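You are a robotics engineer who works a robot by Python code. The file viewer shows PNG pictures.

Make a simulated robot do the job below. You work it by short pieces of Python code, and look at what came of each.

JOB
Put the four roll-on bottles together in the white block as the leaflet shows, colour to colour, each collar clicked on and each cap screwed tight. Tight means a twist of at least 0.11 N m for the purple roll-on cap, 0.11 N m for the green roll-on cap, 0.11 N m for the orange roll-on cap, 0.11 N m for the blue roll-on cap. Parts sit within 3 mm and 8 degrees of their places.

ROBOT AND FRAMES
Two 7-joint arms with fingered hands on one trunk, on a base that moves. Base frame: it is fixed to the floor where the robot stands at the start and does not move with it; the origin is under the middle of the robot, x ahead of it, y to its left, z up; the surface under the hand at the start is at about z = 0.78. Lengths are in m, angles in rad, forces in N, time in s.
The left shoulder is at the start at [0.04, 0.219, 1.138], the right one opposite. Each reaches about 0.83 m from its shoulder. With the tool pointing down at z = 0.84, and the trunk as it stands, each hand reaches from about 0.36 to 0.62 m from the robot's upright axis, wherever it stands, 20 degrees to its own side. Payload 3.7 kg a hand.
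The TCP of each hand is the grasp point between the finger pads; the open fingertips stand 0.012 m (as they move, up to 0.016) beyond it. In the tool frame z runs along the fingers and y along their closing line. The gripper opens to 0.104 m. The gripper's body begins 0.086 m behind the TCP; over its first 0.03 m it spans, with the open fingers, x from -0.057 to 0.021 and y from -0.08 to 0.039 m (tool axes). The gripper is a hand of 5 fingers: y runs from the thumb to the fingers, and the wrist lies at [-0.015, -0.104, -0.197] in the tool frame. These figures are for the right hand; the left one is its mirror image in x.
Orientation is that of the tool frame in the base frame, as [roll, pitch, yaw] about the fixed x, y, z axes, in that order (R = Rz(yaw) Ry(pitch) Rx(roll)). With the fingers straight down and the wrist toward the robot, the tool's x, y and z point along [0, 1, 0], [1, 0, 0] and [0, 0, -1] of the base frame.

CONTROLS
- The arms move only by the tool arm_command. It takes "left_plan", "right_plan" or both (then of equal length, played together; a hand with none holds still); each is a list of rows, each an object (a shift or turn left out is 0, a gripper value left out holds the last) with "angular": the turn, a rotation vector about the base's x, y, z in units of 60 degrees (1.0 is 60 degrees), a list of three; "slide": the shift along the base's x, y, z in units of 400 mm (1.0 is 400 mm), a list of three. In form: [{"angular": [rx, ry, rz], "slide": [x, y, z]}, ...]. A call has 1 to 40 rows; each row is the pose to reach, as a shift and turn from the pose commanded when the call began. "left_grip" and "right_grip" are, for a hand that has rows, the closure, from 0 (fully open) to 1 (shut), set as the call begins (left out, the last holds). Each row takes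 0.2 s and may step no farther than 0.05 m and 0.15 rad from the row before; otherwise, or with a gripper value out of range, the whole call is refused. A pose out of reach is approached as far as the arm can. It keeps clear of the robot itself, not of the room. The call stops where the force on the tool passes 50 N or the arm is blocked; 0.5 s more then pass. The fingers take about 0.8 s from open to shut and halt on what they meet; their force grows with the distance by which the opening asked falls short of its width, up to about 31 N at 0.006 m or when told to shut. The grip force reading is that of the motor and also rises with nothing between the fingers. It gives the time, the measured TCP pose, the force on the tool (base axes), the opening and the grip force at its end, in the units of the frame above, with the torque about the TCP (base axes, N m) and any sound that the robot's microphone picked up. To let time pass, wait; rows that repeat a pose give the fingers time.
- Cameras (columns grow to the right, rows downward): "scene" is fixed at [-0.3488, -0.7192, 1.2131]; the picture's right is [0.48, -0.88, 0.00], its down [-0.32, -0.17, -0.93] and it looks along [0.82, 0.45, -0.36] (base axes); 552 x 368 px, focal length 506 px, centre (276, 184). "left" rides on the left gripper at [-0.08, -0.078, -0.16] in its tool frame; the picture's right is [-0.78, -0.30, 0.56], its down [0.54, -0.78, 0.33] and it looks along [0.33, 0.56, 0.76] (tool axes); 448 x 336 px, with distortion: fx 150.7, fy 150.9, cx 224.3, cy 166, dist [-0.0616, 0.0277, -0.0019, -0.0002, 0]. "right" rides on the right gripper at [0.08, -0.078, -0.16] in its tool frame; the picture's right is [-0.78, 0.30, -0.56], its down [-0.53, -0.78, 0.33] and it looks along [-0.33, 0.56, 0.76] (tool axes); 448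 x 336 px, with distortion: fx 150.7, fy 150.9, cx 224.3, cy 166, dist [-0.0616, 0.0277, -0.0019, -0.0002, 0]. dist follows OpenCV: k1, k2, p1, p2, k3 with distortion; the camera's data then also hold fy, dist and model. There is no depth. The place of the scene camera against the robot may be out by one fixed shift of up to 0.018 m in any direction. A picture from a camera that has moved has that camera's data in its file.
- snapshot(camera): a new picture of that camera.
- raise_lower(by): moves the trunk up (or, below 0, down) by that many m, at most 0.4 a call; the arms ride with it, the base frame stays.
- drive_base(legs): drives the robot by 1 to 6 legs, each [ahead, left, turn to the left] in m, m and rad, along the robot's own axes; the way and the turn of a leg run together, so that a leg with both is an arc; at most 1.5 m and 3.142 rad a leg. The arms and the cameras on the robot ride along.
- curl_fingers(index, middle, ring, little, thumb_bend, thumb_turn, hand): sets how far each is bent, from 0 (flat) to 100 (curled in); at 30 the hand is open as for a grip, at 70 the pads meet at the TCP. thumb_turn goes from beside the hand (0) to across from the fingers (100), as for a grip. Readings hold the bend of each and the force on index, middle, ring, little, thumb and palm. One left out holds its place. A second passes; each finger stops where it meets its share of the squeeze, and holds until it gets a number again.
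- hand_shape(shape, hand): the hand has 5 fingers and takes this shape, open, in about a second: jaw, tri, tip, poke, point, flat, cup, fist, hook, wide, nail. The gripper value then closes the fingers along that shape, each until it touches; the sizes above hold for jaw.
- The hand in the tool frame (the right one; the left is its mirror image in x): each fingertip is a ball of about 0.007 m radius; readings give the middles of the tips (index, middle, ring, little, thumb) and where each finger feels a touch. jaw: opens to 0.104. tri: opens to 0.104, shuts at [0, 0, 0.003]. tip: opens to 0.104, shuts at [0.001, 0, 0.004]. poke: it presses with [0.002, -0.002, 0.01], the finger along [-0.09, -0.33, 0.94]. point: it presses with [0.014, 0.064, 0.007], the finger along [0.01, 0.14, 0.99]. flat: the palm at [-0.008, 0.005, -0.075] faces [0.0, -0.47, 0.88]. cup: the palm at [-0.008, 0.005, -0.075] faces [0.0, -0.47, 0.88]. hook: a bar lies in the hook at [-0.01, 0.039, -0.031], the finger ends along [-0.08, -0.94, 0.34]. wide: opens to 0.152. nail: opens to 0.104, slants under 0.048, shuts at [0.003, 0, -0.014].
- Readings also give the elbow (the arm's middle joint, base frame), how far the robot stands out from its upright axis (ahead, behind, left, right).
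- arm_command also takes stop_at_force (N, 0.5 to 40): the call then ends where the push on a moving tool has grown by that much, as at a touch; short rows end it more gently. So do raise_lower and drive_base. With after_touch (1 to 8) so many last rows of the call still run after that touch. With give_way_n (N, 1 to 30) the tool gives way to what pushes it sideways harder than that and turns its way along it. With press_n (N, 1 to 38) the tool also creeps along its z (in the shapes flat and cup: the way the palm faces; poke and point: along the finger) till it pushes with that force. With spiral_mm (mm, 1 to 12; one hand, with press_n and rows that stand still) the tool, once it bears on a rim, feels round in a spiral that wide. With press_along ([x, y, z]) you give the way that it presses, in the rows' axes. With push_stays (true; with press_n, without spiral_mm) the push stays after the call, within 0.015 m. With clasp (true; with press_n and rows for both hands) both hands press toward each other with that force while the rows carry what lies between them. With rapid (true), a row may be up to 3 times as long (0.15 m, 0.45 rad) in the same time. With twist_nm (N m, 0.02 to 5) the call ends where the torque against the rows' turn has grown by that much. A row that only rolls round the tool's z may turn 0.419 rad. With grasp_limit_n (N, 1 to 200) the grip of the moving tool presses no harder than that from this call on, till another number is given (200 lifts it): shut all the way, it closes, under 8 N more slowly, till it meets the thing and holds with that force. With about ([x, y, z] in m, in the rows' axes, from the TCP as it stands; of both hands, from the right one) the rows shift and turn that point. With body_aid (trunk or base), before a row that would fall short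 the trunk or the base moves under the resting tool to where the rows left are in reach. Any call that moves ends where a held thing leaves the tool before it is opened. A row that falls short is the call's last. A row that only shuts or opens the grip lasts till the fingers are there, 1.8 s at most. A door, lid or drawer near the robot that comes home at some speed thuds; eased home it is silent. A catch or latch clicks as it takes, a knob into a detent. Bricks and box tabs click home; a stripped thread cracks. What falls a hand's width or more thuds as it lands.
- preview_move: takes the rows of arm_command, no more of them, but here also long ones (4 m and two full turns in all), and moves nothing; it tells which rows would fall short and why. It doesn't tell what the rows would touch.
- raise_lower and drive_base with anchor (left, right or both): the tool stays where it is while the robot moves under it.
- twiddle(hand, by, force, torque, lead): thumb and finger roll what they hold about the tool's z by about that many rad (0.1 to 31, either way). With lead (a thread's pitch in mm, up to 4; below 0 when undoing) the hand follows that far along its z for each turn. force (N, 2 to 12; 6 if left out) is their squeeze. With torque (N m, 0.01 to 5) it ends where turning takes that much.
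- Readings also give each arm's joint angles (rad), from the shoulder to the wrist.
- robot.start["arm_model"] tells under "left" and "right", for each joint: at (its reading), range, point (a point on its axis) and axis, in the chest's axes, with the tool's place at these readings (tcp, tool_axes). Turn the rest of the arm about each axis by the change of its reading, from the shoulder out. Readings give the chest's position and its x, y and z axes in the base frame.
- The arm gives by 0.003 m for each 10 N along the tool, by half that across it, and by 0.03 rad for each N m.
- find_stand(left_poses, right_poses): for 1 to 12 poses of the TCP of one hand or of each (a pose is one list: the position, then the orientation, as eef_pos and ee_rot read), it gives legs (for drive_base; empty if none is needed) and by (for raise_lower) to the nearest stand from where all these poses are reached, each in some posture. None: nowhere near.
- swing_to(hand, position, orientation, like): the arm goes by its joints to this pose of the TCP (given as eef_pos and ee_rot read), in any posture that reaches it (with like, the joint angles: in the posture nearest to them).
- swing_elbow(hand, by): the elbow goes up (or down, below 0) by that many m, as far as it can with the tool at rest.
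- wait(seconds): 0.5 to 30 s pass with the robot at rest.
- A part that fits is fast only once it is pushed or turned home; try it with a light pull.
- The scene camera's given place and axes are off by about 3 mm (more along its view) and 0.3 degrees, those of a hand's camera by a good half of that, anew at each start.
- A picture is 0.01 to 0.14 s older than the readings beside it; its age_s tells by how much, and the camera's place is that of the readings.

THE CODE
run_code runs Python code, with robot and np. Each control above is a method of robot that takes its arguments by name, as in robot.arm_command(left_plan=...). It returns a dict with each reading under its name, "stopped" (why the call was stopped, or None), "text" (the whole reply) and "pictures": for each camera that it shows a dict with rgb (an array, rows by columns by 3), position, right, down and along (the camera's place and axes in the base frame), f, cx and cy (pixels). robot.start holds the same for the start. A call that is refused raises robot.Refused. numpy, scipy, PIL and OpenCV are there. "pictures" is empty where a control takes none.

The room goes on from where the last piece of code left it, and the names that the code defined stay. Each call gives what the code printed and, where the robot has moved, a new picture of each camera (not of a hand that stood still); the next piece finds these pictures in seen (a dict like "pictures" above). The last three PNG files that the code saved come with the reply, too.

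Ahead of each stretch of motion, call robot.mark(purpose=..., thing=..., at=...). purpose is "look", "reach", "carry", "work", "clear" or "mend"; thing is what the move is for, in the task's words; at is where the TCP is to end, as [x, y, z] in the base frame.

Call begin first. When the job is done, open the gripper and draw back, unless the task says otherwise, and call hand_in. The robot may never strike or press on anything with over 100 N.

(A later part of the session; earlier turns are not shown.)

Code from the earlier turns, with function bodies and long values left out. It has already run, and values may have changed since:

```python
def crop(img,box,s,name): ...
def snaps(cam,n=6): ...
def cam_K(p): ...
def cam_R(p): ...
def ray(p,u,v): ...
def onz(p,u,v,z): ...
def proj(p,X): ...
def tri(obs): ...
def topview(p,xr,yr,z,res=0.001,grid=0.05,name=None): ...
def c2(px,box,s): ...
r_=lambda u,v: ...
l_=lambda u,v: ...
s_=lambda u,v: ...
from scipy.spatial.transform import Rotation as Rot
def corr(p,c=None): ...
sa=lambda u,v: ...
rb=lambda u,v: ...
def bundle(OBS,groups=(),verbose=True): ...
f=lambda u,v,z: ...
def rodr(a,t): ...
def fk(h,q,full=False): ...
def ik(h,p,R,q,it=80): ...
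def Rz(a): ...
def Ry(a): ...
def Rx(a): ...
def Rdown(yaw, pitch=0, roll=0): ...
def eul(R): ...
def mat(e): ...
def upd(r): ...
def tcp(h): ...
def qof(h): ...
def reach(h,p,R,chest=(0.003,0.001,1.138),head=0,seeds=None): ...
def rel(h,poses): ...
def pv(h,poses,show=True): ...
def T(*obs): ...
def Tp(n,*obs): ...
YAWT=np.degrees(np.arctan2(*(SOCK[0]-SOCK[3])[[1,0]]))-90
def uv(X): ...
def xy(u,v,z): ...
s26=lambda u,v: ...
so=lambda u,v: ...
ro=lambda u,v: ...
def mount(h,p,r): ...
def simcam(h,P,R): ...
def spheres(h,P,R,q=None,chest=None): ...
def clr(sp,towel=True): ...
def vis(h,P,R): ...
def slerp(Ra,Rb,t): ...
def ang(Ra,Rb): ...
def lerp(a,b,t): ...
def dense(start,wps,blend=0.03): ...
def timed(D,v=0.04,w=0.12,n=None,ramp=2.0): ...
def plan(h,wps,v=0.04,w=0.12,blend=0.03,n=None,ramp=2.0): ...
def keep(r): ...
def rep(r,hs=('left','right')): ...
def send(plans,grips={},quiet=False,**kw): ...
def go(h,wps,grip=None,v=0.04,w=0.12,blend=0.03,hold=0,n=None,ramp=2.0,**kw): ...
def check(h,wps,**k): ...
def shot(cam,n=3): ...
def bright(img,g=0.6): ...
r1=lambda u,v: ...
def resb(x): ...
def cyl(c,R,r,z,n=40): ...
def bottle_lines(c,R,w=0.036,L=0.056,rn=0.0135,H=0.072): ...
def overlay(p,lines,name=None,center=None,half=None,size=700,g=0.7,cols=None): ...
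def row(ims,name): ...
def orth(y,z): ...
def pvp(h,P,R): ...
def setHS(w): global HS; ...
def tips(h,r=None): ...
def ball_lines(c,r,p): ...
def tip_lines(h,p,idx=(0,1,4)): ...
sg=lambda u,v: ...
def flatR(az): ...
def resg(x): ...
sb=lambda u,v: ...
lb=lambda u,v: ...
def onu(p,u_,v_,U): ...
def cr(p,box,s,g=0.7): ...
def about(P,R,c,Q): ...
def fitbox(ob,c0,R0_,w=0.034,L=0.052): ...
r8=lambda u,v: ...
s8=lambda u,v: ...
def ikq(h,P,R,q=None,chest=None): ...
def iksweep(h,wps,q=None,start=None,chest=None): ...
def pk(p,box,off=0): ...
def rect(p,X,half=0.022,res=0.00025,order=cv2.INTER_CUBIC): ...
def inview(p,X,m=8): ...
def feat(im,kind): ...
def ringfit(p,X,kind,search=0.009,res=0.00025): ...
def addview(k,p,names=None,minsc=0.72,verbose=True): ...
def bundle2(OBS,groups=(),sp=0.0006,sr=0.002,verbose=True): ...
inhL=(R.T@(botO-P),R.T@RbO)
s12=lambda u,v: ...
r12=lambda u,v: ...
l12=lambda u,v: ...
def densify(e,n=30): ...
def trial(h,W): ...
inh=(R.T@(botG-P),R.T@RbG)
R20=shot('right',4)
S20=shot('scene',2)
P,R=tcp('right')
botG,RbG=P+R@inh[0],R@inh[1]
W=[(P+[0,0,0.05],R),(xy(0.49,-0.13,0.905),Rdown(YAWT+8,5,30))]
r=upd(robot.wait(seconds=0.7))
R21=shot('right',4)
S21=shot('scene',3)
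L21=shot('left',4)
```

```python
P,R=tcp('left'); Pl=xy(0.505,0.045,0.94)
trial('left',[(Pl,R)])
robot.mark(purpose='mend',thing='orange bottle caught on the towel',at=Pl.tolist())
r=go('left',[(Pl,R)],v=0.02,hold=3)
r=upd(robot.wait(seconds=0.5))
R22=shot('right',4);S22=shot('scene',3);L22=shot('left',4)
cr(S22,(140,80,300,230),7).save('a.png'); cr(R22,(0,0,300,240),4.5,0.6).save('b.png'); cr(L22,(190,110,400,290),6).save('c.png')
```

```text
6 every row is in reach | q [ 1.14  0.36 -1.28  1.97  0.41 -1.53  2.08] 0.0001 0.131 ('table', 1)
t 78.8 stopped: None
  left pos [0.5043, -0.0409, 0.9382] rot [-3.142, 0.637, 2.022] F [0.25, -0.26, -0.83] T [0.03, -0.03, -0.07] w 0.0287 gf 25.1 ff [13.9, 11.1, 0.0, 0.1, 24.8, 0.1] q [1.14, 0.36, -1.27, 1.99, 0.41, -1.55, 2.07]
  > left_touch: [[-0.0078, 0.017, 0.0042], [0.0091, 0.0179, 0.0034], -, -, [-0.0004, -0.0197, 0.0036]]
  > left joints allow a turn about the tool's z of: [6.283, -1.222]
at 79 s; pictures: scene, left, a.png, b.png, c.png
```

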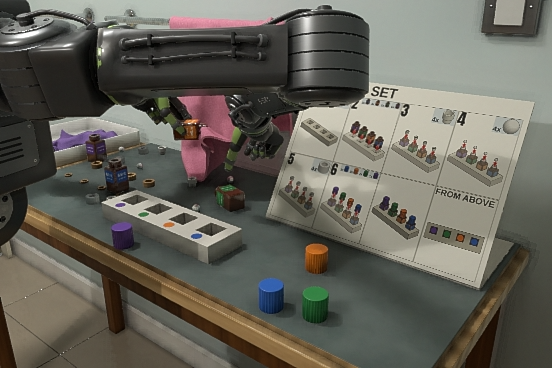

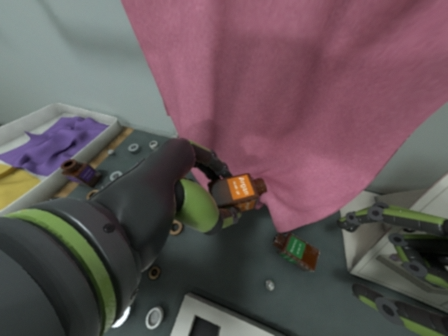

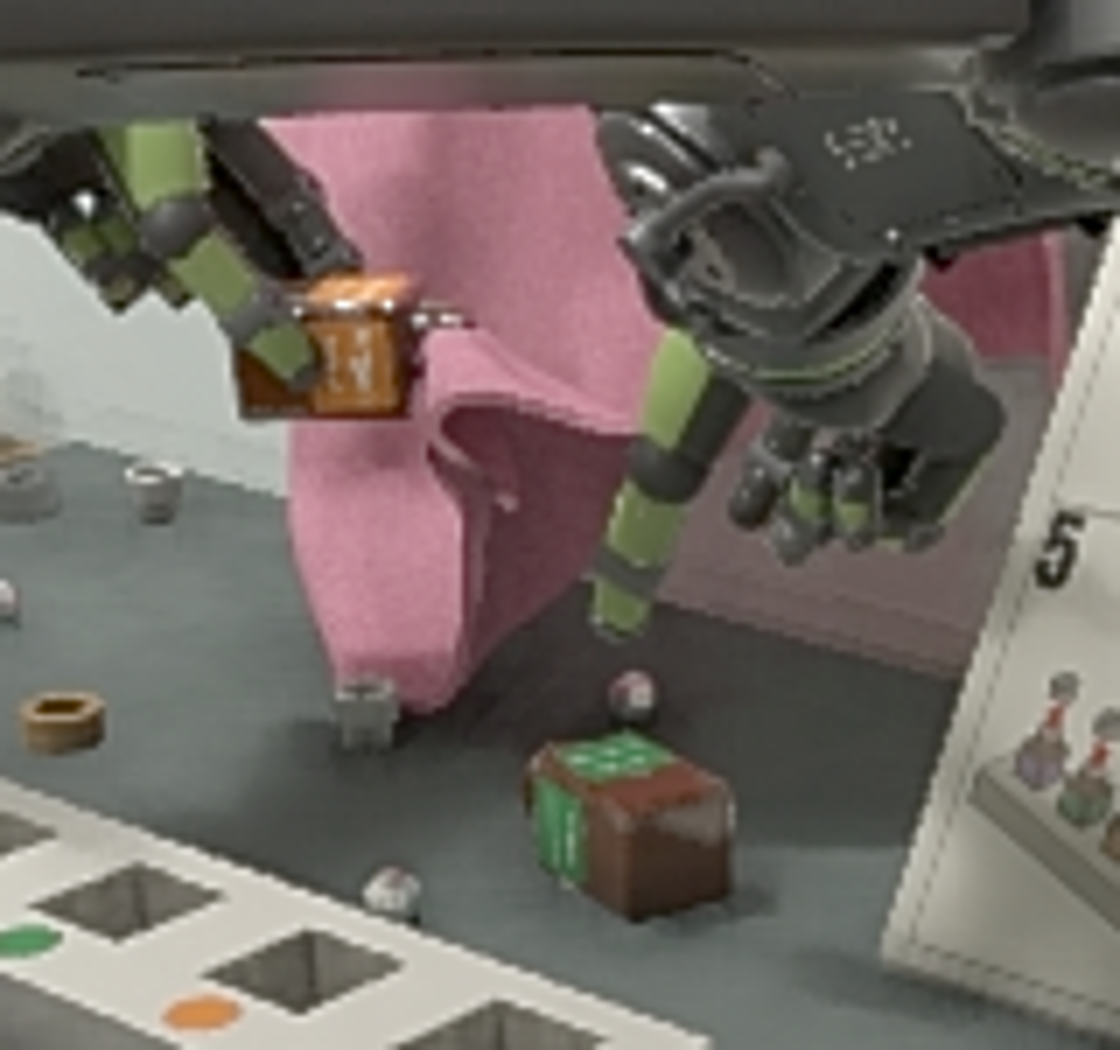

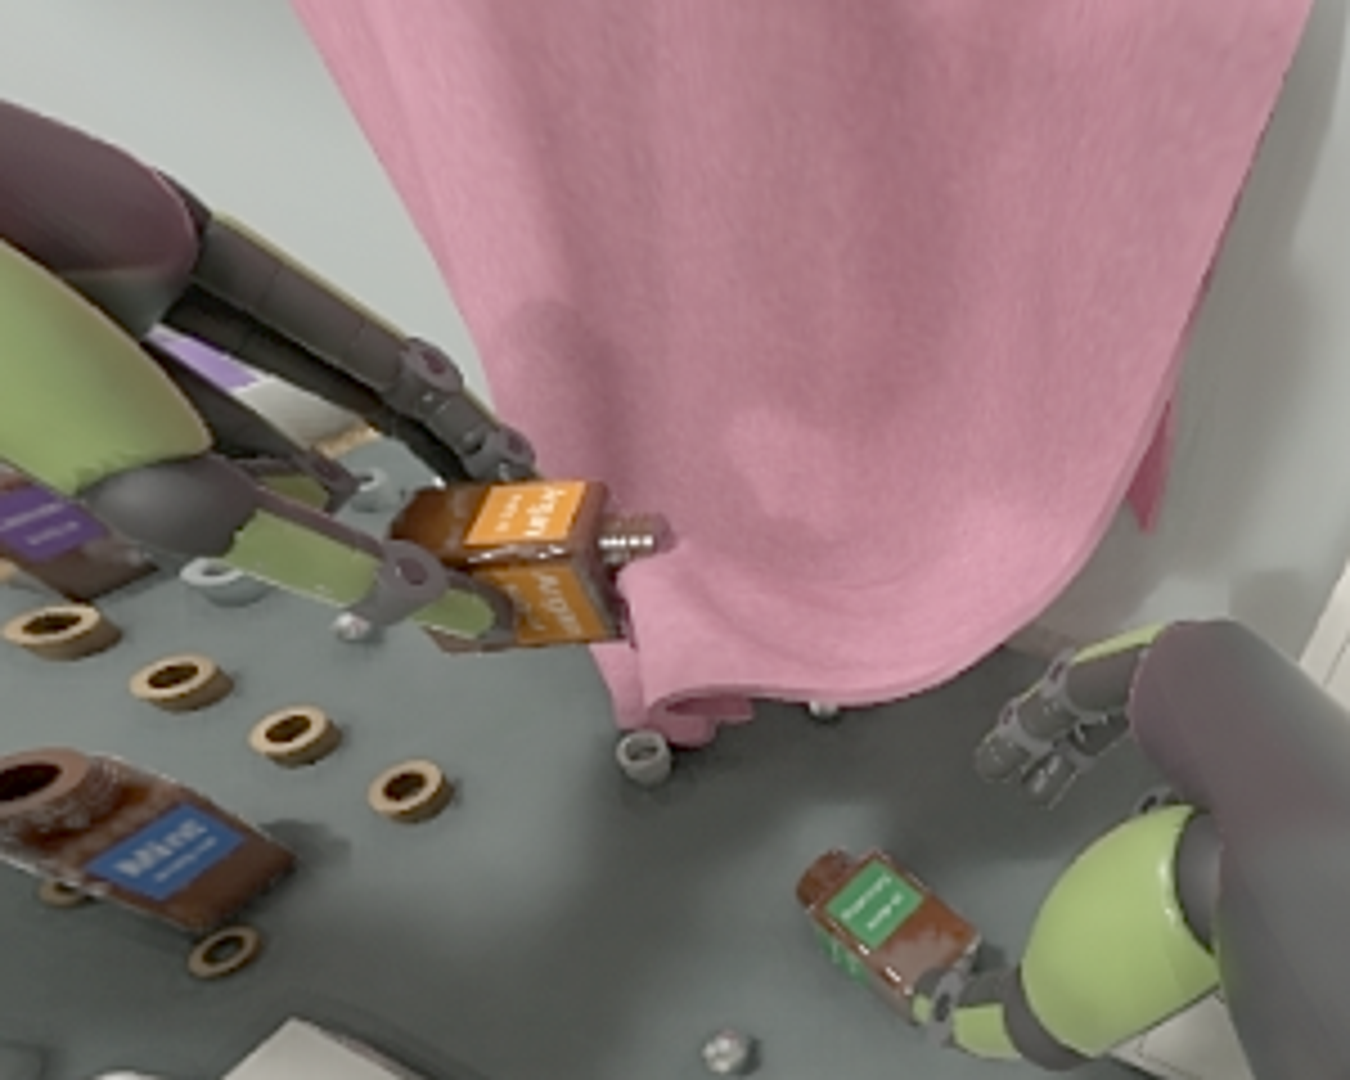

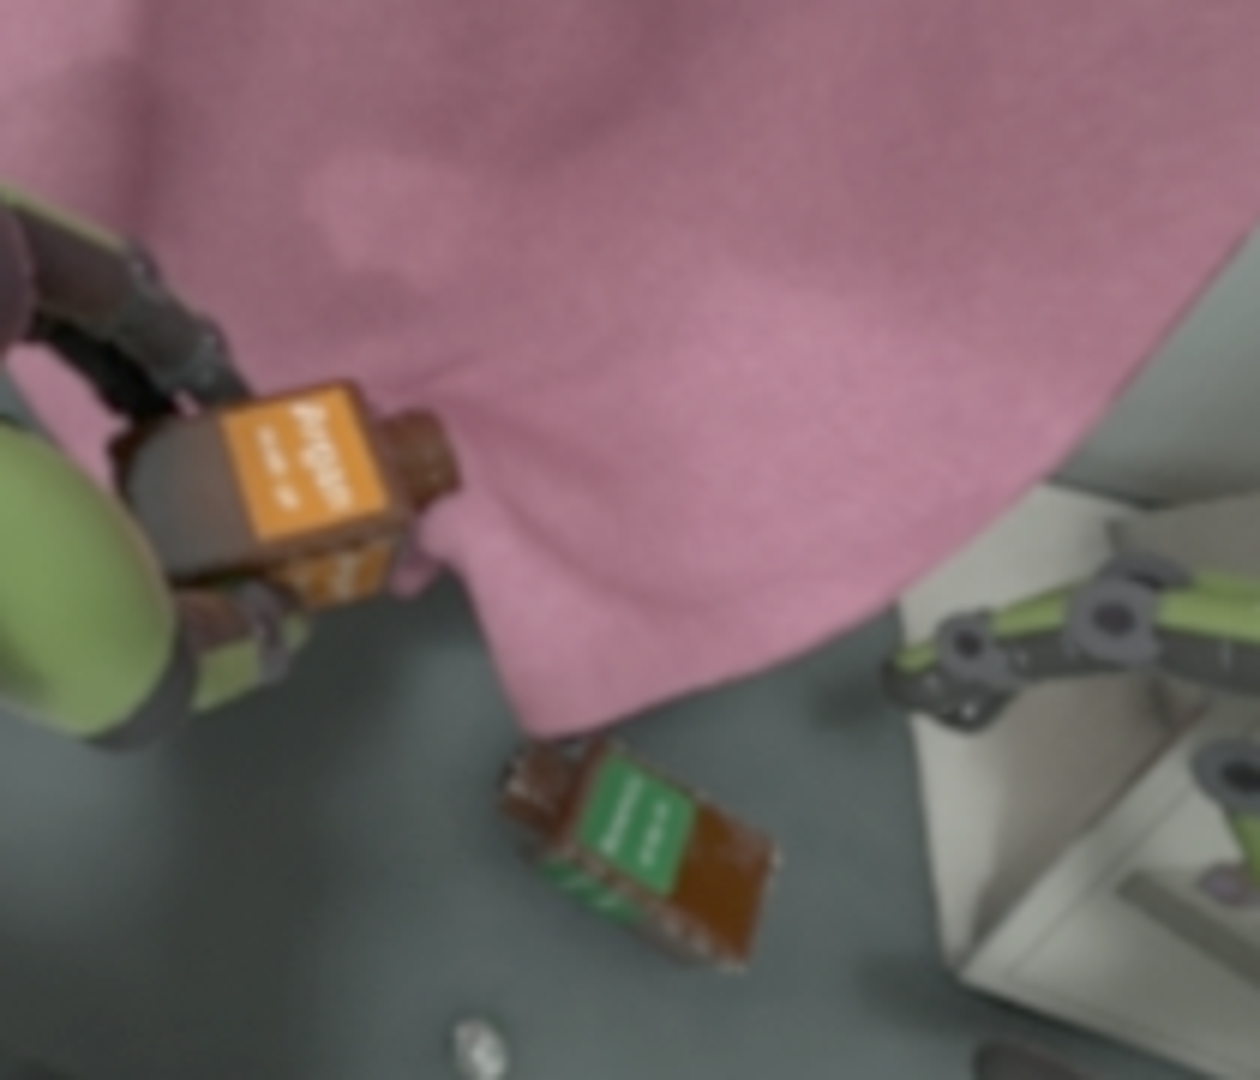

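```python
s22=lambda u,v:(S22,)+c2((u,v),(140,80),7); r22=lambda u,v:(R22,)+c2((u,v),(0,0),4.5); l22=lambda u,v:(L22,)+c2((u,v),(190,110),6)
A1=Tp('apex',s22(480,398),r22(668,693),l22(545,735))
A2=Tp('ridge at neck',s22(440,335),r22(630,568),l22(440,510))
A3=Tp('corner',s22(512,503),r22(752,712))
Tp('edge',s22(628,432),r22(850,702))
Tp('neck tip top',s22(462,315),r22(662,528),l22(450,450))
P,R=tcp('left'); print(uv(P+R@inhL[0]),uv(P+R@(inhL[0]+0.068*inhL[1][:,2])),[uv(t).round(3) for t in tips('left')])
Tp('low fold',s22(430,712),r22(690,745))
for a in ((-30,0,45),(-20,0,45),(-20,10,55),(-10,0,45),(-30,10,60)):
    Rp=Rdown(YAWT+a[0],a[1],a[2]); Pp=0.5*A1+0.5*A2-[0,0,0.014]
    trial('right',[(Pp-0.06*Rp[:,2],Rp),(Pp,Rp)])
    sl=spheres('left',*tcp('left'),qof('left')); sr=spheres('right',Pp,Rp)
    print('   hands',min((round(np.linalg.norm(c-d)-r1_-r2_,3),i,j) for i,(c,r1_) in enumerate(sl) for j,(d,r2_) in enumerate(sr)))
```

```text
apex [ 0.4753 -0.1155  0.9313] uv [ 0.488  -0.0328  0.9313] [0.0088 0.0025 0.007 ]
ridge at neck [ 0.5089 -0.0865  0.9421] uv [0.5162 0.0016 0.9421] [0.0012 0.0017 0.0009]
corner [ 0.5029 -0.1165  0.8935] uv [ 0.5154 -0.029   0.8935] [0.0005 0.0005]
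edge [ 0.4963 -0.1604  0.9232] uv [ 0.5164 -0.0734  0.9232] [0.003 0.003]
neck tip top [ 0.5223 -0.0877  0.946 ] uv [0.5296 0.0026 0.946 ] [0.0017 0.0017 0.0006]
[0.49440453 0.06146586 0.93292705] [0.53378536 0.00623145 0.93765052] [array([0.526, 0.051, 0.94 ]), array([0.519, 0.062, 0.931]), array([0.466, 0.091, 0.976]), array([0.457, 0.1  , 0.973]), array([0.484, 0.03 , 0.936])]
low fold [ 0.5431 -0.0474  0.7989] uv [0.5432 0.0459 0.7989] [0.0009 0.0009]
9 every row is in reach | q [ 1.54  0.78 -1.87  2.26 -2.8   1.34 -0.42] 0.0002 0.031 ('leaf', 7)
   hands (np.float64(-0.002), 14, 14)
8 every row is in reach | q [ 1.56  0.88 -1.89  2.24 -2.8   1.09 -0.56] 0.0002 0.03 ('leaf', 7)
   hands (np.float64(0.012), 14, 14)
9 right hand would fall short: row 6, 7, 8, 9 (row 6: joint 5 at its end (1 is at the shoulder); short by 0.007 m and 0.052 rad; another posture of the arm reaches the last pose; with body_aid the robot | q [-0.   -0.37  0.18  2.25 -2.83  1.1  -2.65] 0.0485 -0.019 ('table', 16)
   hands (np.float64(0.015), 3, 3)
7 every row is in reach | q [ 1.57  0.96 -1.89  2.19 -2.75  0.84 -0.74] 0.0002 0.03 ('leaf', 7)
   hands (np.float64(0.022), 3, 3)
11 right hand would fall short: row 6, 7, 8, 9, 10, 11 (row 6: joint 5 at its end (1 is at the shoulder); short by 0.004 m and 0.035 rad; another posture of the arm reaches the last pose; with body_aid t | q [-0.11 -0.37  0.15  2.24 -2.83  0.87 -2.55] 0.0686 -0.03 ('table', 16)
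   hands (np.float64(0.011), 3, 3)
at 79 s; pictures: scene
```

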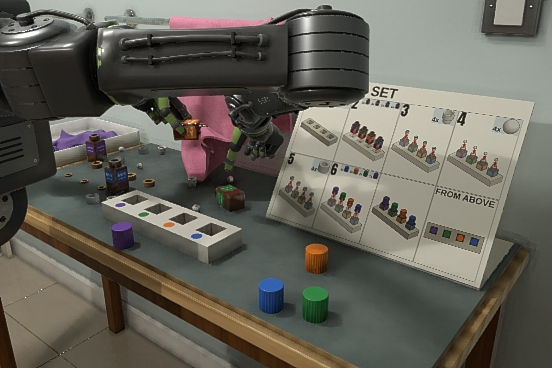

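```python
Rp=Rdown(YAWT-10,0,45); Pp=xy(0.502,-0.024,0.919)
W=[(Pp-0.055*Rp[:,2]+[0,0,0.005],Rp),(Pp,Rp)]
trial('right',W)
robot.mark(purpose='mend',thing='towel at the orange bottle\'s neck',at=Pp.tolist())
r=go('right',W,grip=0.45,v=0.025,blend=0.02,hold=2)
R23=shot('right',4);S23=shot('scene',3);L23=shot('left',4)
cr(S23,(140,80,300,230),7).save('a.png'); cr(R23,(100,90,320,270),6,0.6).save('b.png'); cr(L23,(190,110,400,290),6).save('c.png')
```

```text
7 every row is in reach | q [ 1.57  0.98 -1.9   2.19 -2.77  0.82 -0.75] 0.0002 0.03 ('leaf', 7)
t 81.5 stopped: None
  right pos [0.4921, -0.1098, 0.9196] rot [3.136, -0.786, 1.231] F [0.32, 0.36, 0.22] T [-0.01, -0.01, -0.04] w 0.0576 gf 0.1 ff [0.1, 0.0, 0.1, 0.0, 0.0, 0.1] q [1.54, 1.0, -1.86, 2.2, -2.76, 0.82, -0.78]
  > left_touch: [[-0.0083, 0.0172, 0.0039], [0.0087, 0.0182, 0.0023], -, -, [-0.0003, -0.0205, 0.0032]]
  > right joints allow a turn about the tool's z of: [6.283, -2.793]
at 82 s; pictures: scene, right, a.png, b.png, c.png
```

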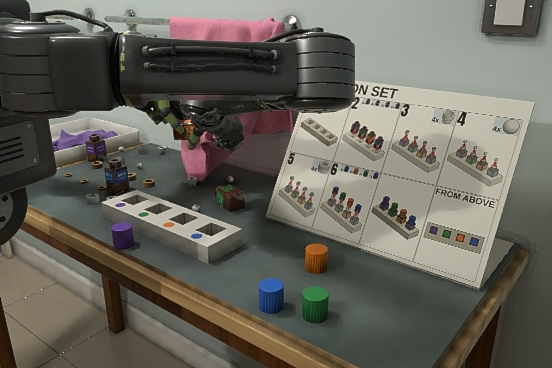

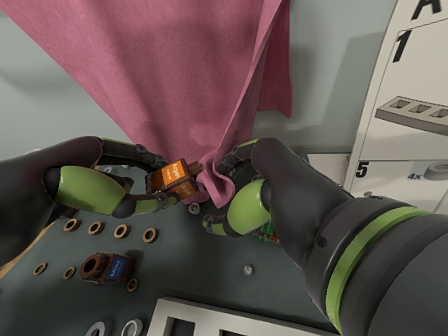

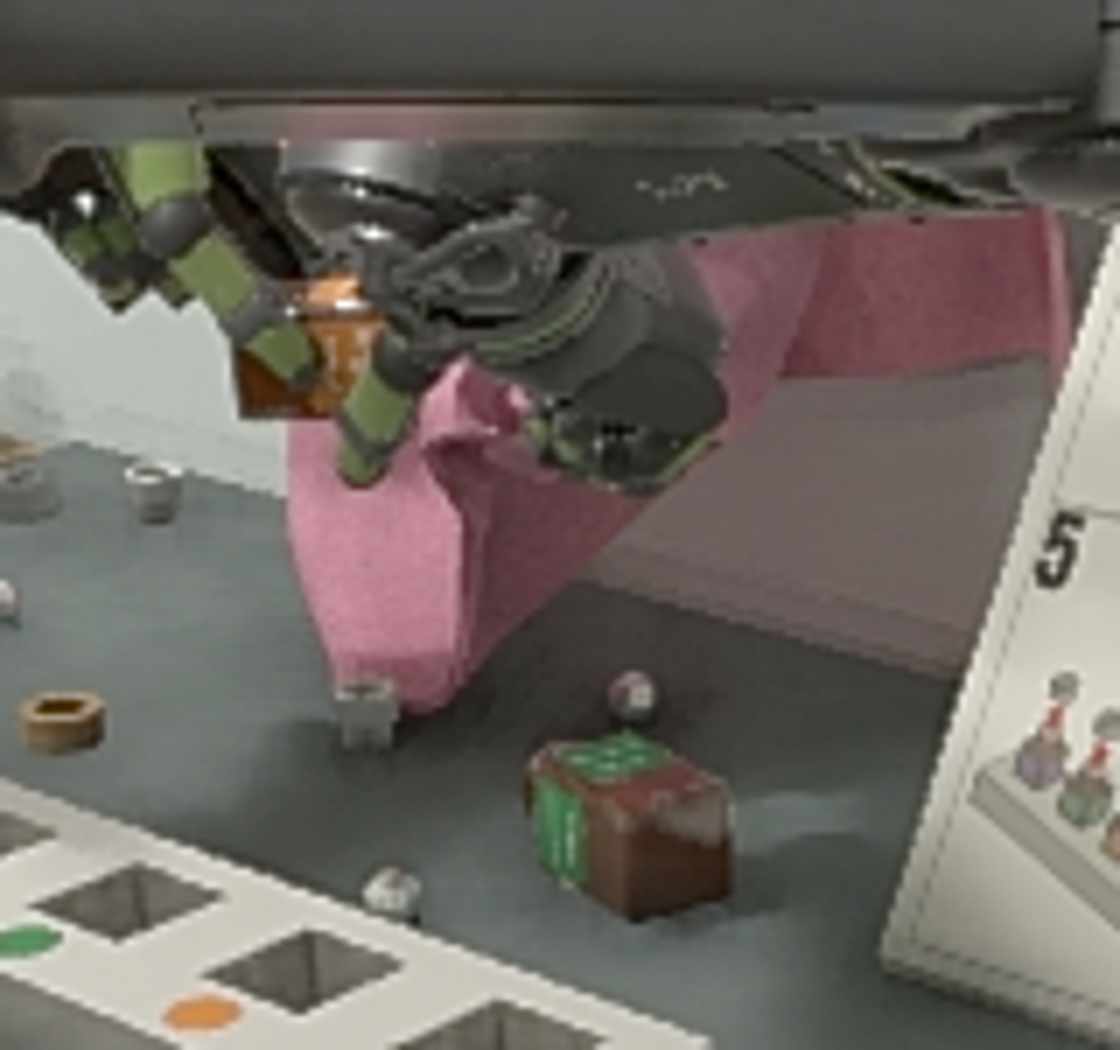

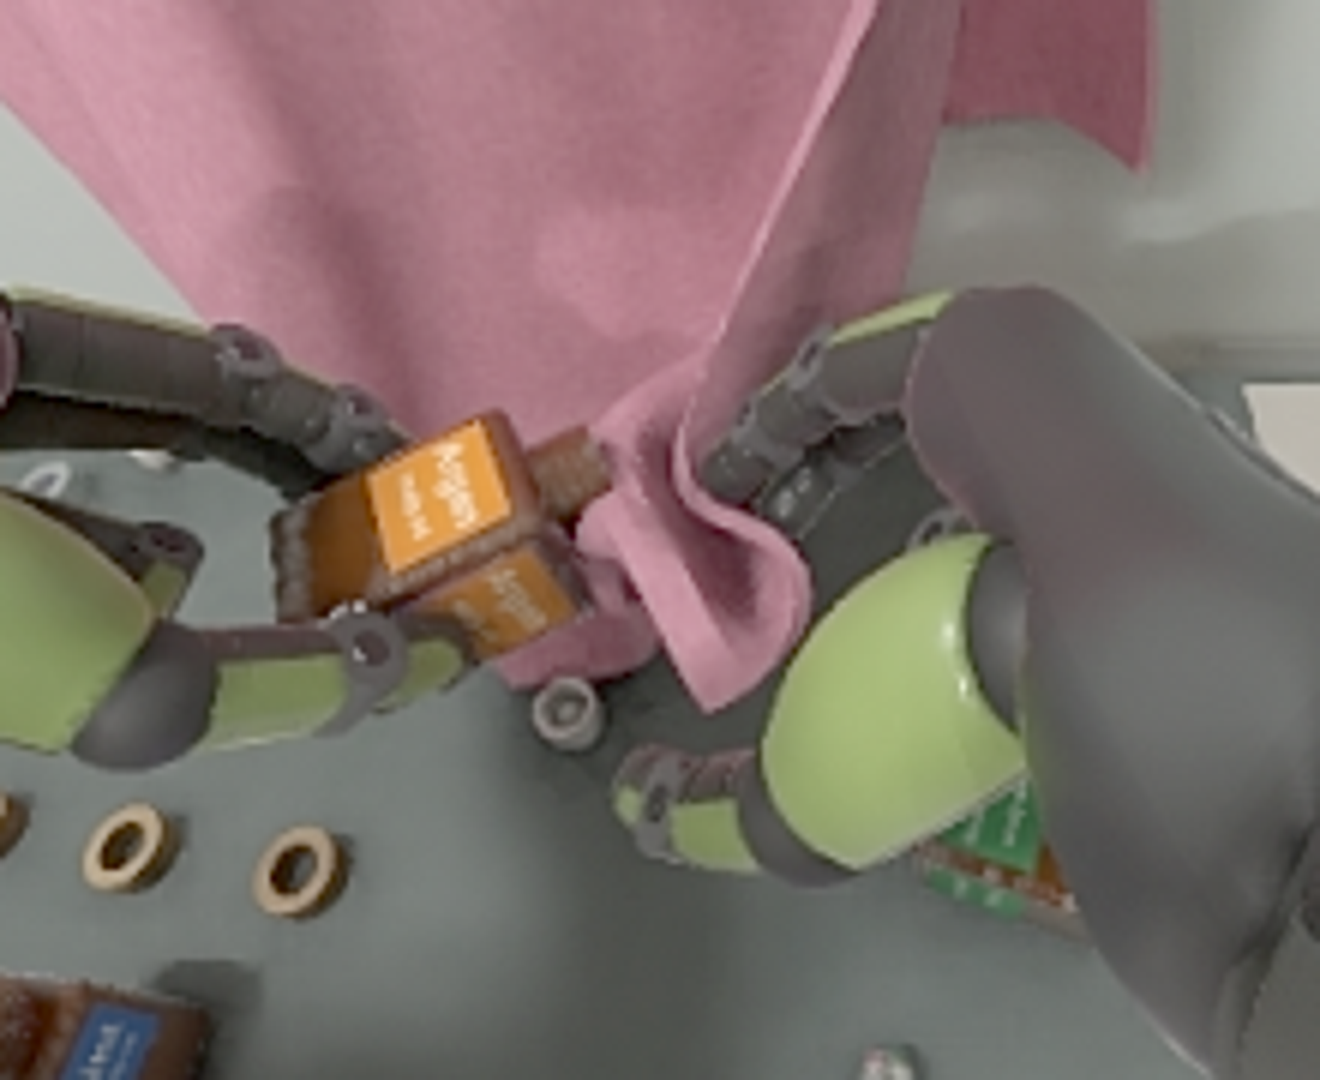

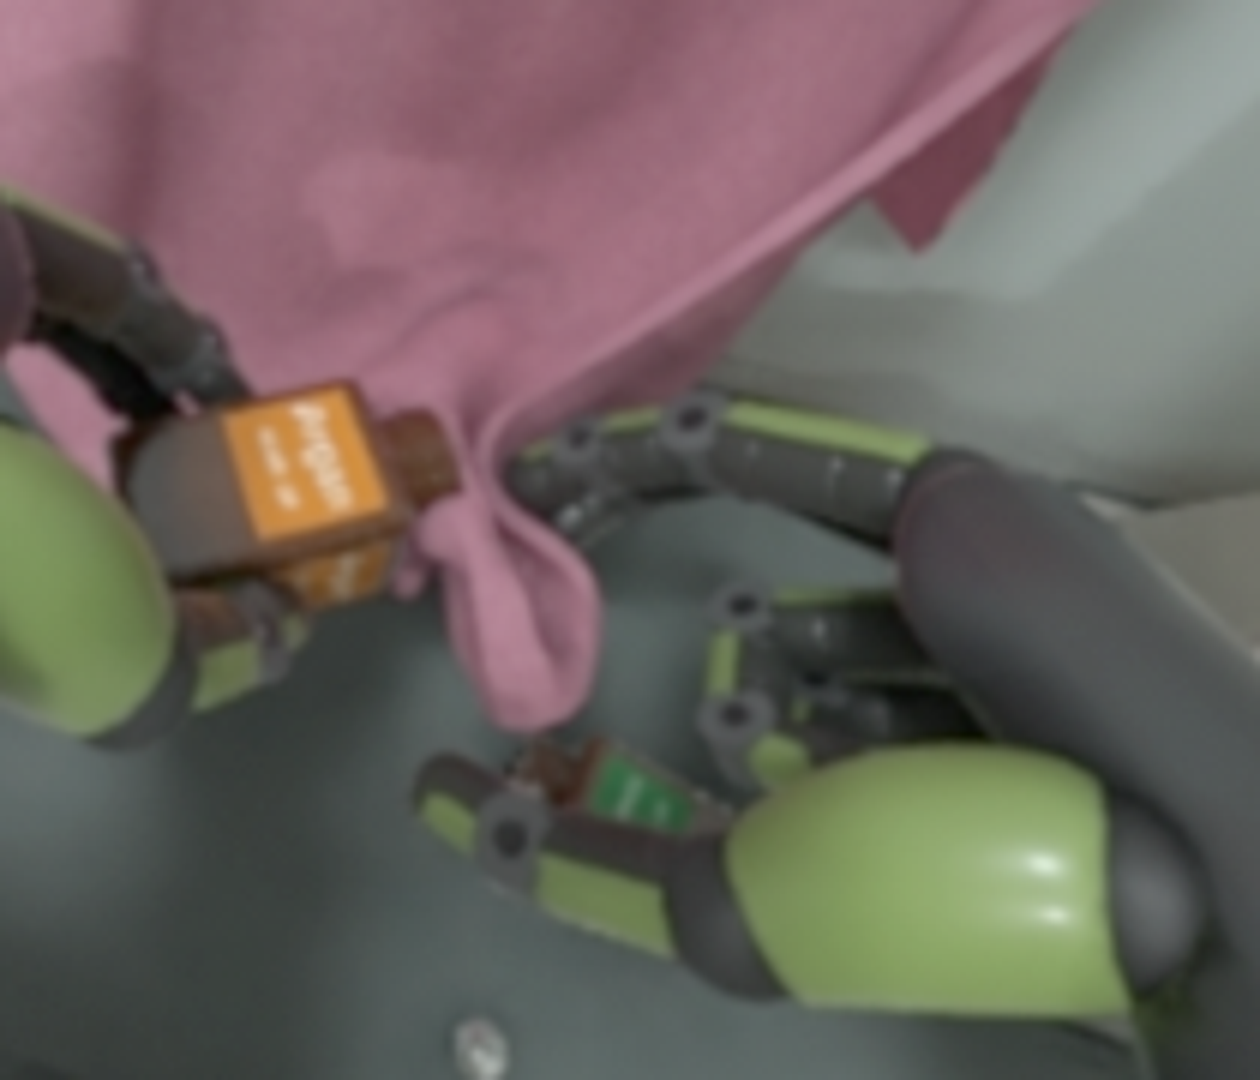

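```python
r=send({'right':[tcp('right')]},{'right':1.0},grasp_limit_n=200)
R24=shot('right',3)
P,R=tcp('left'); aO=R@inhL[1][:,2]
d=-aO+[0,0,0.45]; d/=np.linalg.norm(d)
r=go('left',[(P+0.03*d,R)],v=0.005,stop_at_force=16,hold=2); rep(r,['right'])
R25=shot('right',3);L25=shot('left',3)
row([cr(R24,(140,130,260,240),6,0.6),cr(R25,(140,130,260,240),6,0.6)],'a.png'); cr(L25,(190,110,400,290),5).save('c.png')
```

```text
t 82.8 stopped: None
  right pos [0.4921, -0.1098, 0.9195] rot [3.135, -0.785, 1.234] F [-0.08, -0.26, 0.23] T [0.01, -0.01, -0.03] w 0.0256 gf 0.1 ff [0.1, 0.0, 0.1, 0.0, 0.0, 0.0] q [1.54, 1.0, -1.87, 2.2, -2.76, 0.82, -0.78]
  > left_touch: [[-0.0075, 0.017, 0.0045], [0.0089, 0.0182, 0.0032], -, -, [0.0001, -0.0202, 0.003]]
  > right joints allow a turn about the tool's z of: [6.283, -2.793]
t 86.5 stopped: None
  left pos [0.4908, -0.0197, 0.9478] rot [-3.14, 0.635, 2.019] F [-0.51, -7.05, -4.64] T [0.12, -0.01, -0.04] w 0.0278 gf 25.1 ff [11.2, 10.5, 0.0, 0.1, 24.9, 0.0] q [1.14, 0.43, -1.25, 2.08, 0.44, -1.57, 2.08]
  > left_touch: [[-0.0072, 0.0162, 0.0038], [0.0085, 0.0172, 0.0029], -, -, [0.0002, -0.0206, 0.0029]]
  > left joints allow a turn about the tool's z of: [6.283, -1.222]
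t 86.5 stopped: None
  right pos [0.492, -0.1061, 0.9209] rot [3.137, -0.791, 1.239] F [0.52, 7.45, 4.06] T [0.06, 0.01, -0.04] w 0.0 gf 31.3 ff [0.1, 0.0, 0.0, 0.0, 0.0, 0.0] q [1.53, 0.99, -1.86, 2.2, -2.77, 0.82, -0.77]
  > left_touch: [[-0.0072, 0.0162, 0.0038], [0.0085, 0.0172, 0.0029], -, -, [0.0002, -0.0206, 0.0029]]
  > left joints allow a turn about the tool's z of: [6.283, -1.222]
[None, None]
at 87 s; pictures: scene, right, left, a.png, c.png
```

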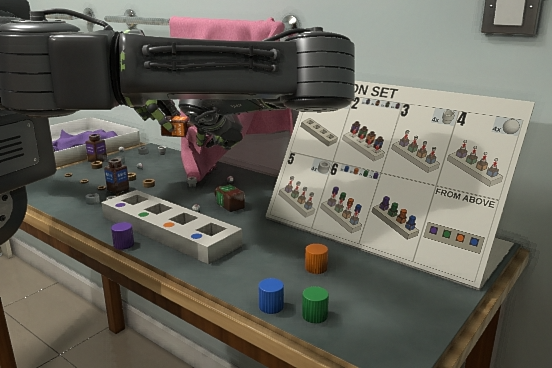

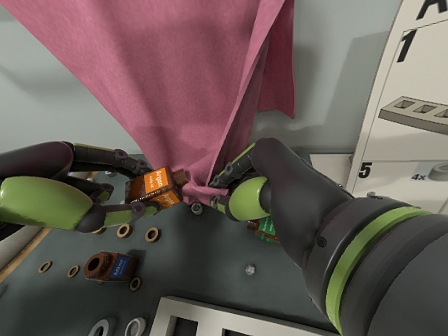

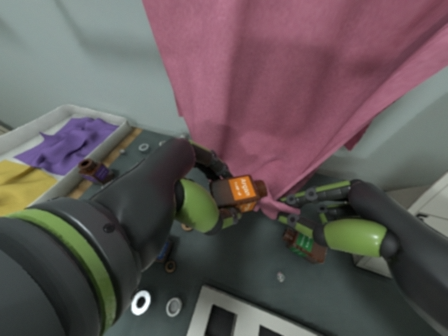

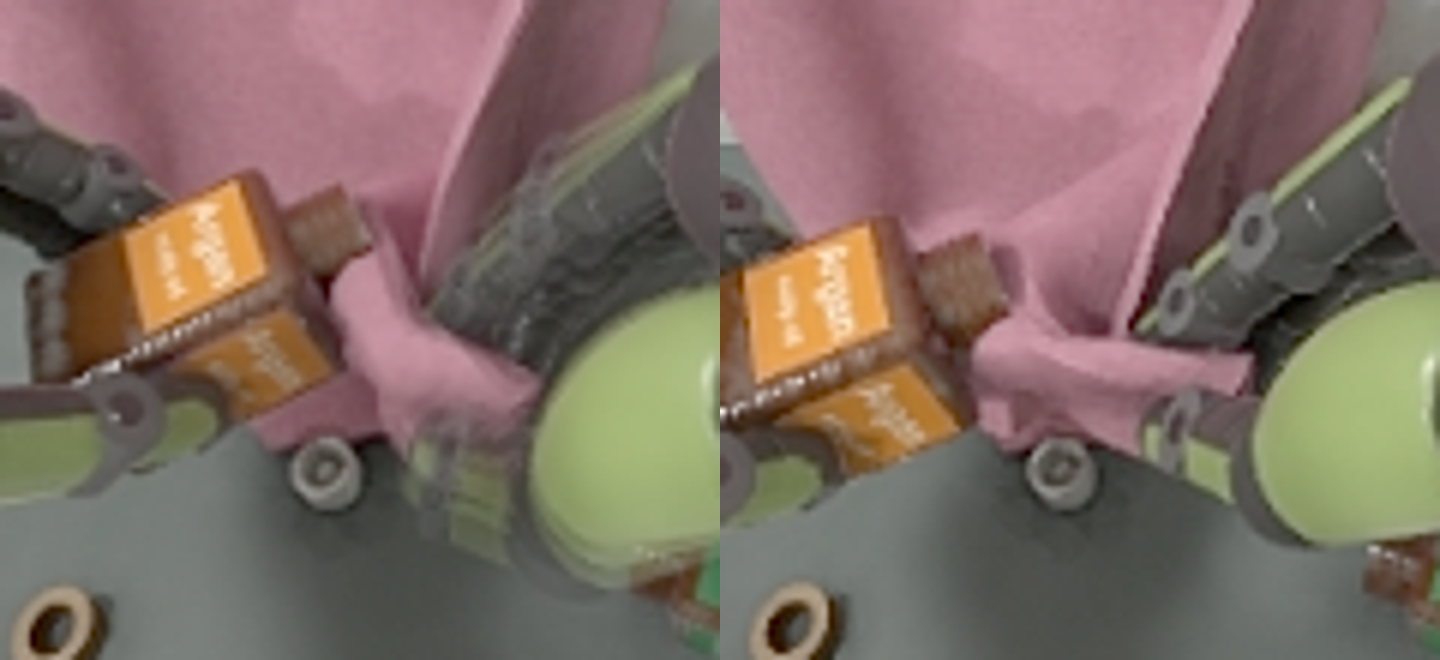

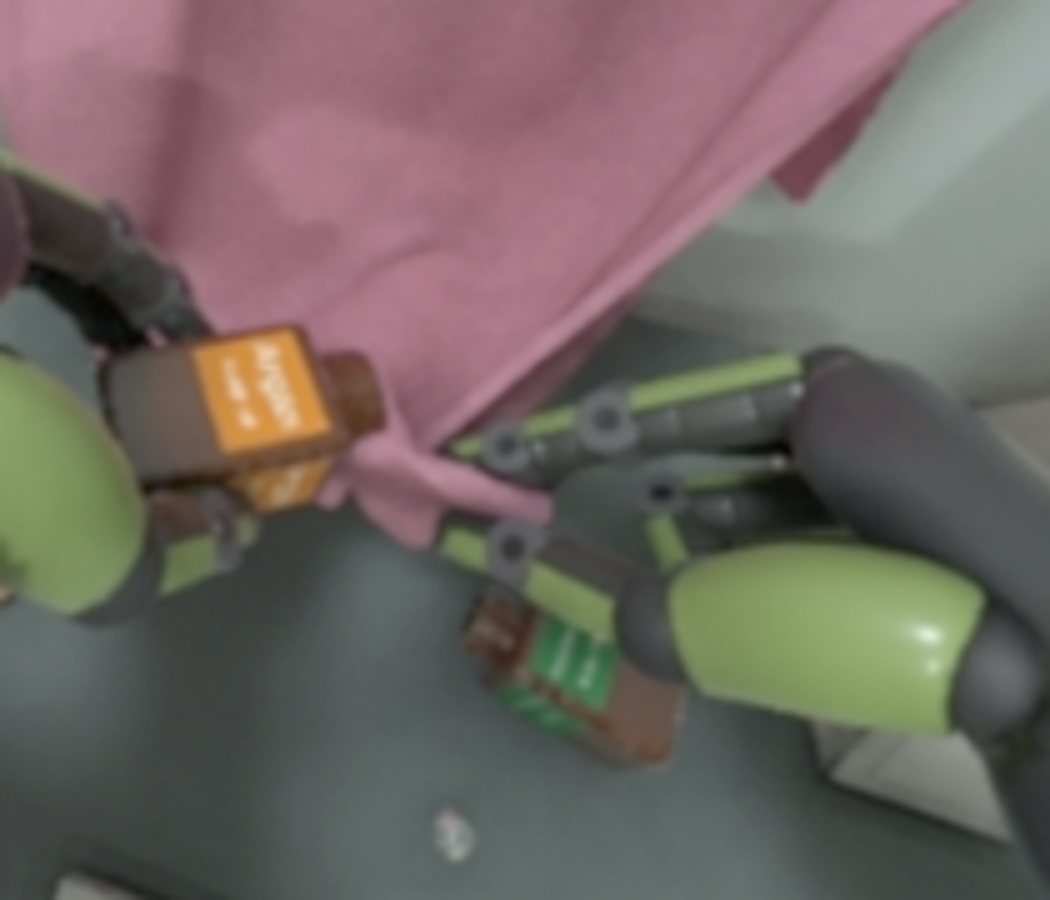

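```python
P,R=tcp('left')
d=-aO+[0,0,0.3]; d/=np.linalg.norm(d)
r=go('left',[(P+0.022*d,R)],v=0.004,stop_at_force=14,hold=2); rep(r,['right'])
R26=shot('right',3);L26=shot('left',3)
row([cr(R25,(120,130,260,240),5,0.6),cr(R26,(120,130,260,240),5,0.6)],'a.png'); cr(L26,(190,110,400,290),5).save('c.png')
```

```text
t 88.8 stopped: None
  left pos [0.4827, -0.0044, 0.9505] rot [-3.135, 0.639, 2.016] F [1.03, -17.32, -7.7] T [0.15, -0.08, -0.04] w 0.0266 gf 25.1 ff [9.9, 9.3, 0.0, 0.1, 24.6, 0.0] q [1.13, 0.48, -1.24, 2.14, 0.46, -1.57, 2.07]
  > left_touch: [[-0.0088, 0.0165, 0.0045], [0.0098, 0.0156, 0.0027], -, -, [-0.0009, -0.0221, 0.0023]]
  > left joints allow a turn about the tool's z of: [6.283, -1.222]
t 88.8 stopped: None
  right pos [0.488, -0.1, 0.923] rot [-3.136, -0.799, 1.241] F [-1.33, 16.87, 7.49] T [0.05, 0.0, 0.03] w 0.0 gf 31.2 ff [0.0, 0.0, 0.1, 0.1, 0.0, 0.0] q [1.53, 0.98, -1.86, 2.2, -2.76, 0.82, -0.77]
  > left_touch: [[-0.0088, 0.0165, 0.0045], [0.0098, 0.0156, 0.0027], -, -, [-0.0009, -0.0221, 0.0023]]
  > left joints allow a turn about the tool's z of: [6.283, -1.222]
[None, None]
at 89 s; pictures: scene, right, left, a.png, c.png
```

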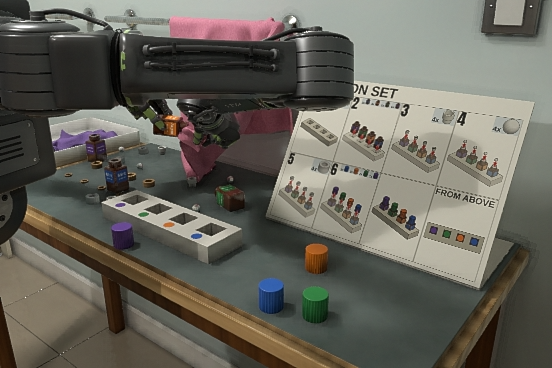

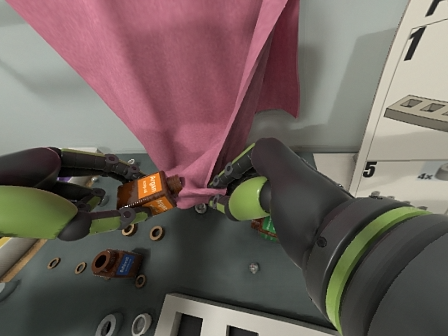

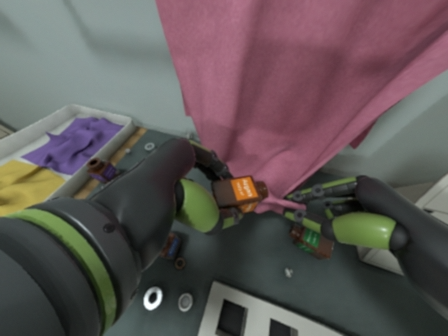

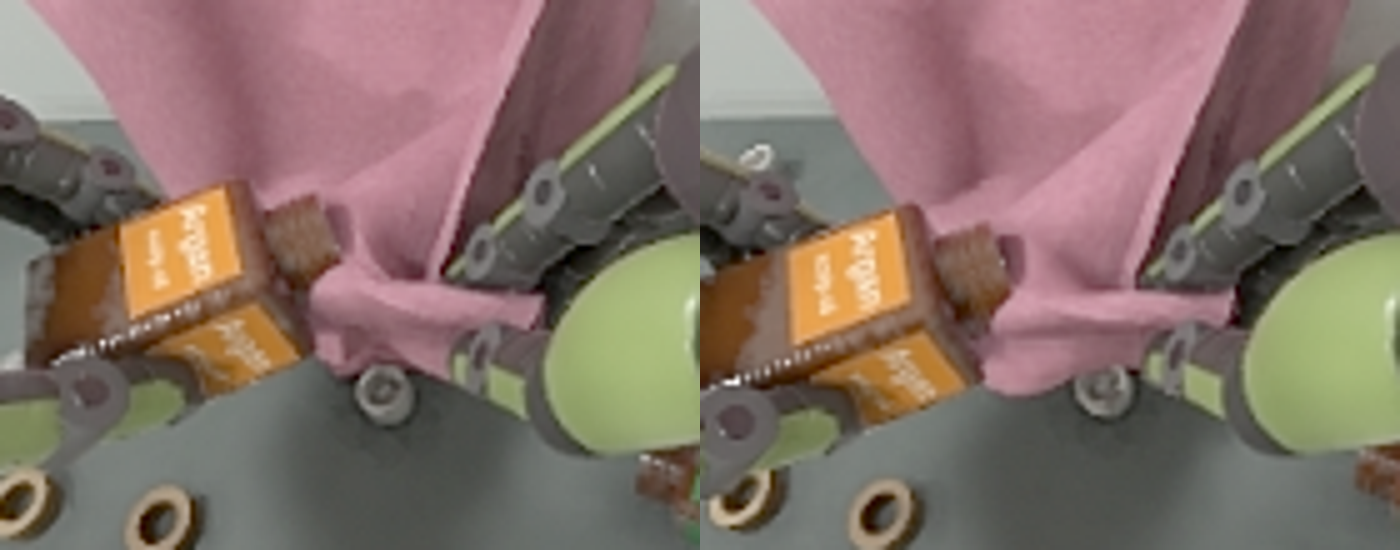

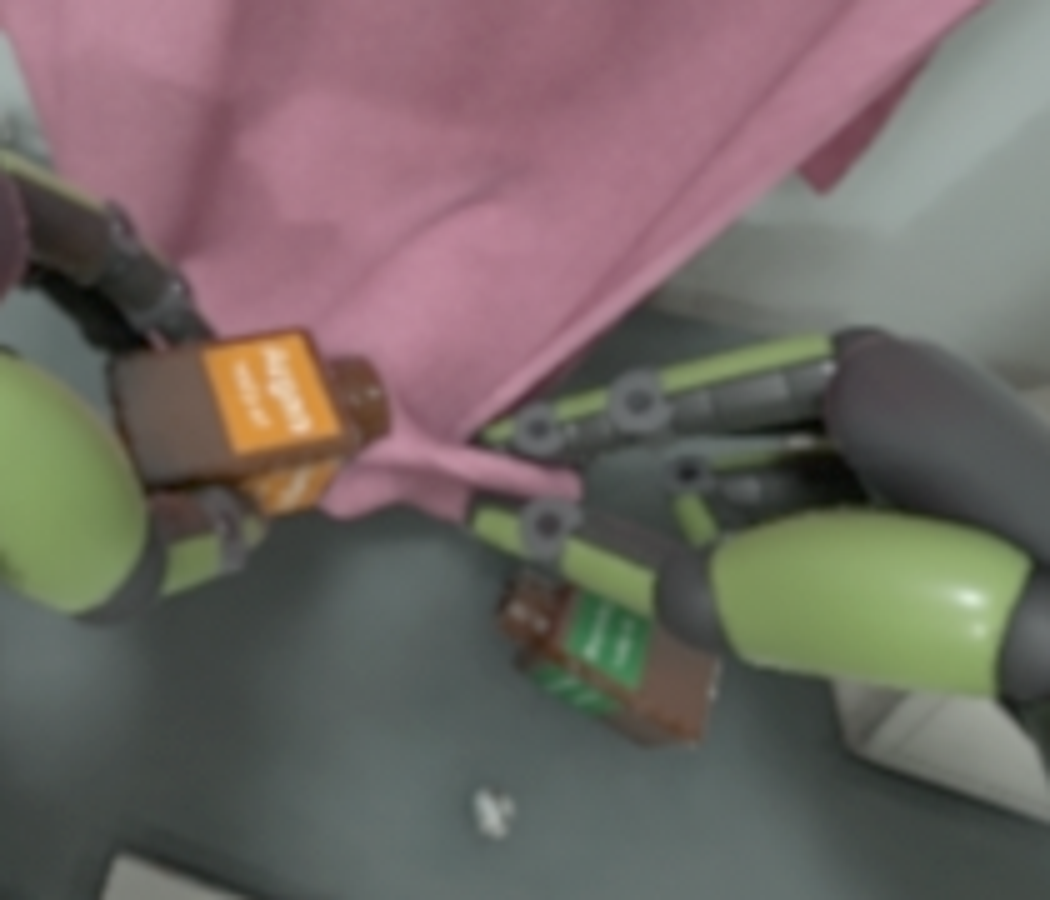

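```python
P,R=tcp('left'); aO=R@inhL[1][:,2]; neck=P+R@(inhL[0]+0.060*inhL[1][:,2])+0.002*aO
def relc(h,poses,base):
    p0,R0_=base
    return [{'slide':((np.array(p)-p0)/0.4).tolist(),'angular':(Rot.from_matrix(R@R0_.T).as_rotvec()/(np.pi/3)).tolist()} for p,R in poses]
angs=[7,14,20,20,13,6,-1,-8,-15,-20,-20,-13,-6,0,0,0]
ps=[]
for i,a in enumerate(angs):
    Pn,Rn=about(P,R,neck,rodr(aO,np.radians(a))); ps.append((Pn+d*0.004*min(1,i/10),Rn))
print(robot.preview_move(left_plan=rel('left',ps))['text'].split('\n')[0])
sr=spheres('right',*tcp('right'))
print(min(round(np.linalg.norm(c-d_)-r1_-r2_,3) for Pn,Rn in ps for c,r1_ in spheres('left',Pn,Rn) for d_,r2_ in sr))
r=send({'left':ps},{'left':1.0},grasp_limit_n=200); rep(r,['right'])
R27=shot('right',3);L27=shot('left',3)
row([cr(R26,(120,130,260,240),5,0.6),cr(R27,(120,130,260,240),5,0.6)],'a.png'); cr(L27,(190,110,400,290),5).save('c.png')
```

```text
every row is in reach
0.047
t 92.0 stopped: None
  left pos [0.4794, -0.0014, 0.9541] rot [-3.125, 0.64, 2.021] F [1.09, -15.88, -6.27] T [-0.03, 0.11, -0.14] w 0.0242 gf 31.2 ff [12.8, 10.5, 0.0, 0.0, 29.1, 0.0] q [1.12, 0.5, -1.22, 2.15, 0.47, -1.57, 2.07]
  > left_touch: [[-0.0093, 0.015, 0.0026], [0.0096, 0.0147, 0.0038], -, -, [-0.0019, -0.0233, 0.0023]]
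  > left joints allow a turn about the tool's z of: [6.283, -1.222]
t 92.0 stopped: None
  right pos [0.4905, -0.0992, 0.9232] rot [-3.138, -0.796, 1.24] F [-1.07, 15.65, 5.7] T [0.03, -0.01, -0.01] w 0.0 gf 30.3 ff [0.0, 0.0, 0.0, 0.0, 0.0, 0.1] q [1.53, 0.98, -1.86, 2.2, -2.76, 0.82, -0.77]
  > left_touch: [[-0.0093, 0.015, 0.0026], [0.0096, 0.0147, 0.0038], -, -, [-0.0019, -0.0233, 0.0023]]
  > left joints allow a turn about the tool's z of: [6.283, -1.222]
[None, None]
at 93 s; pictures: scene, left, a.png, c.png
```

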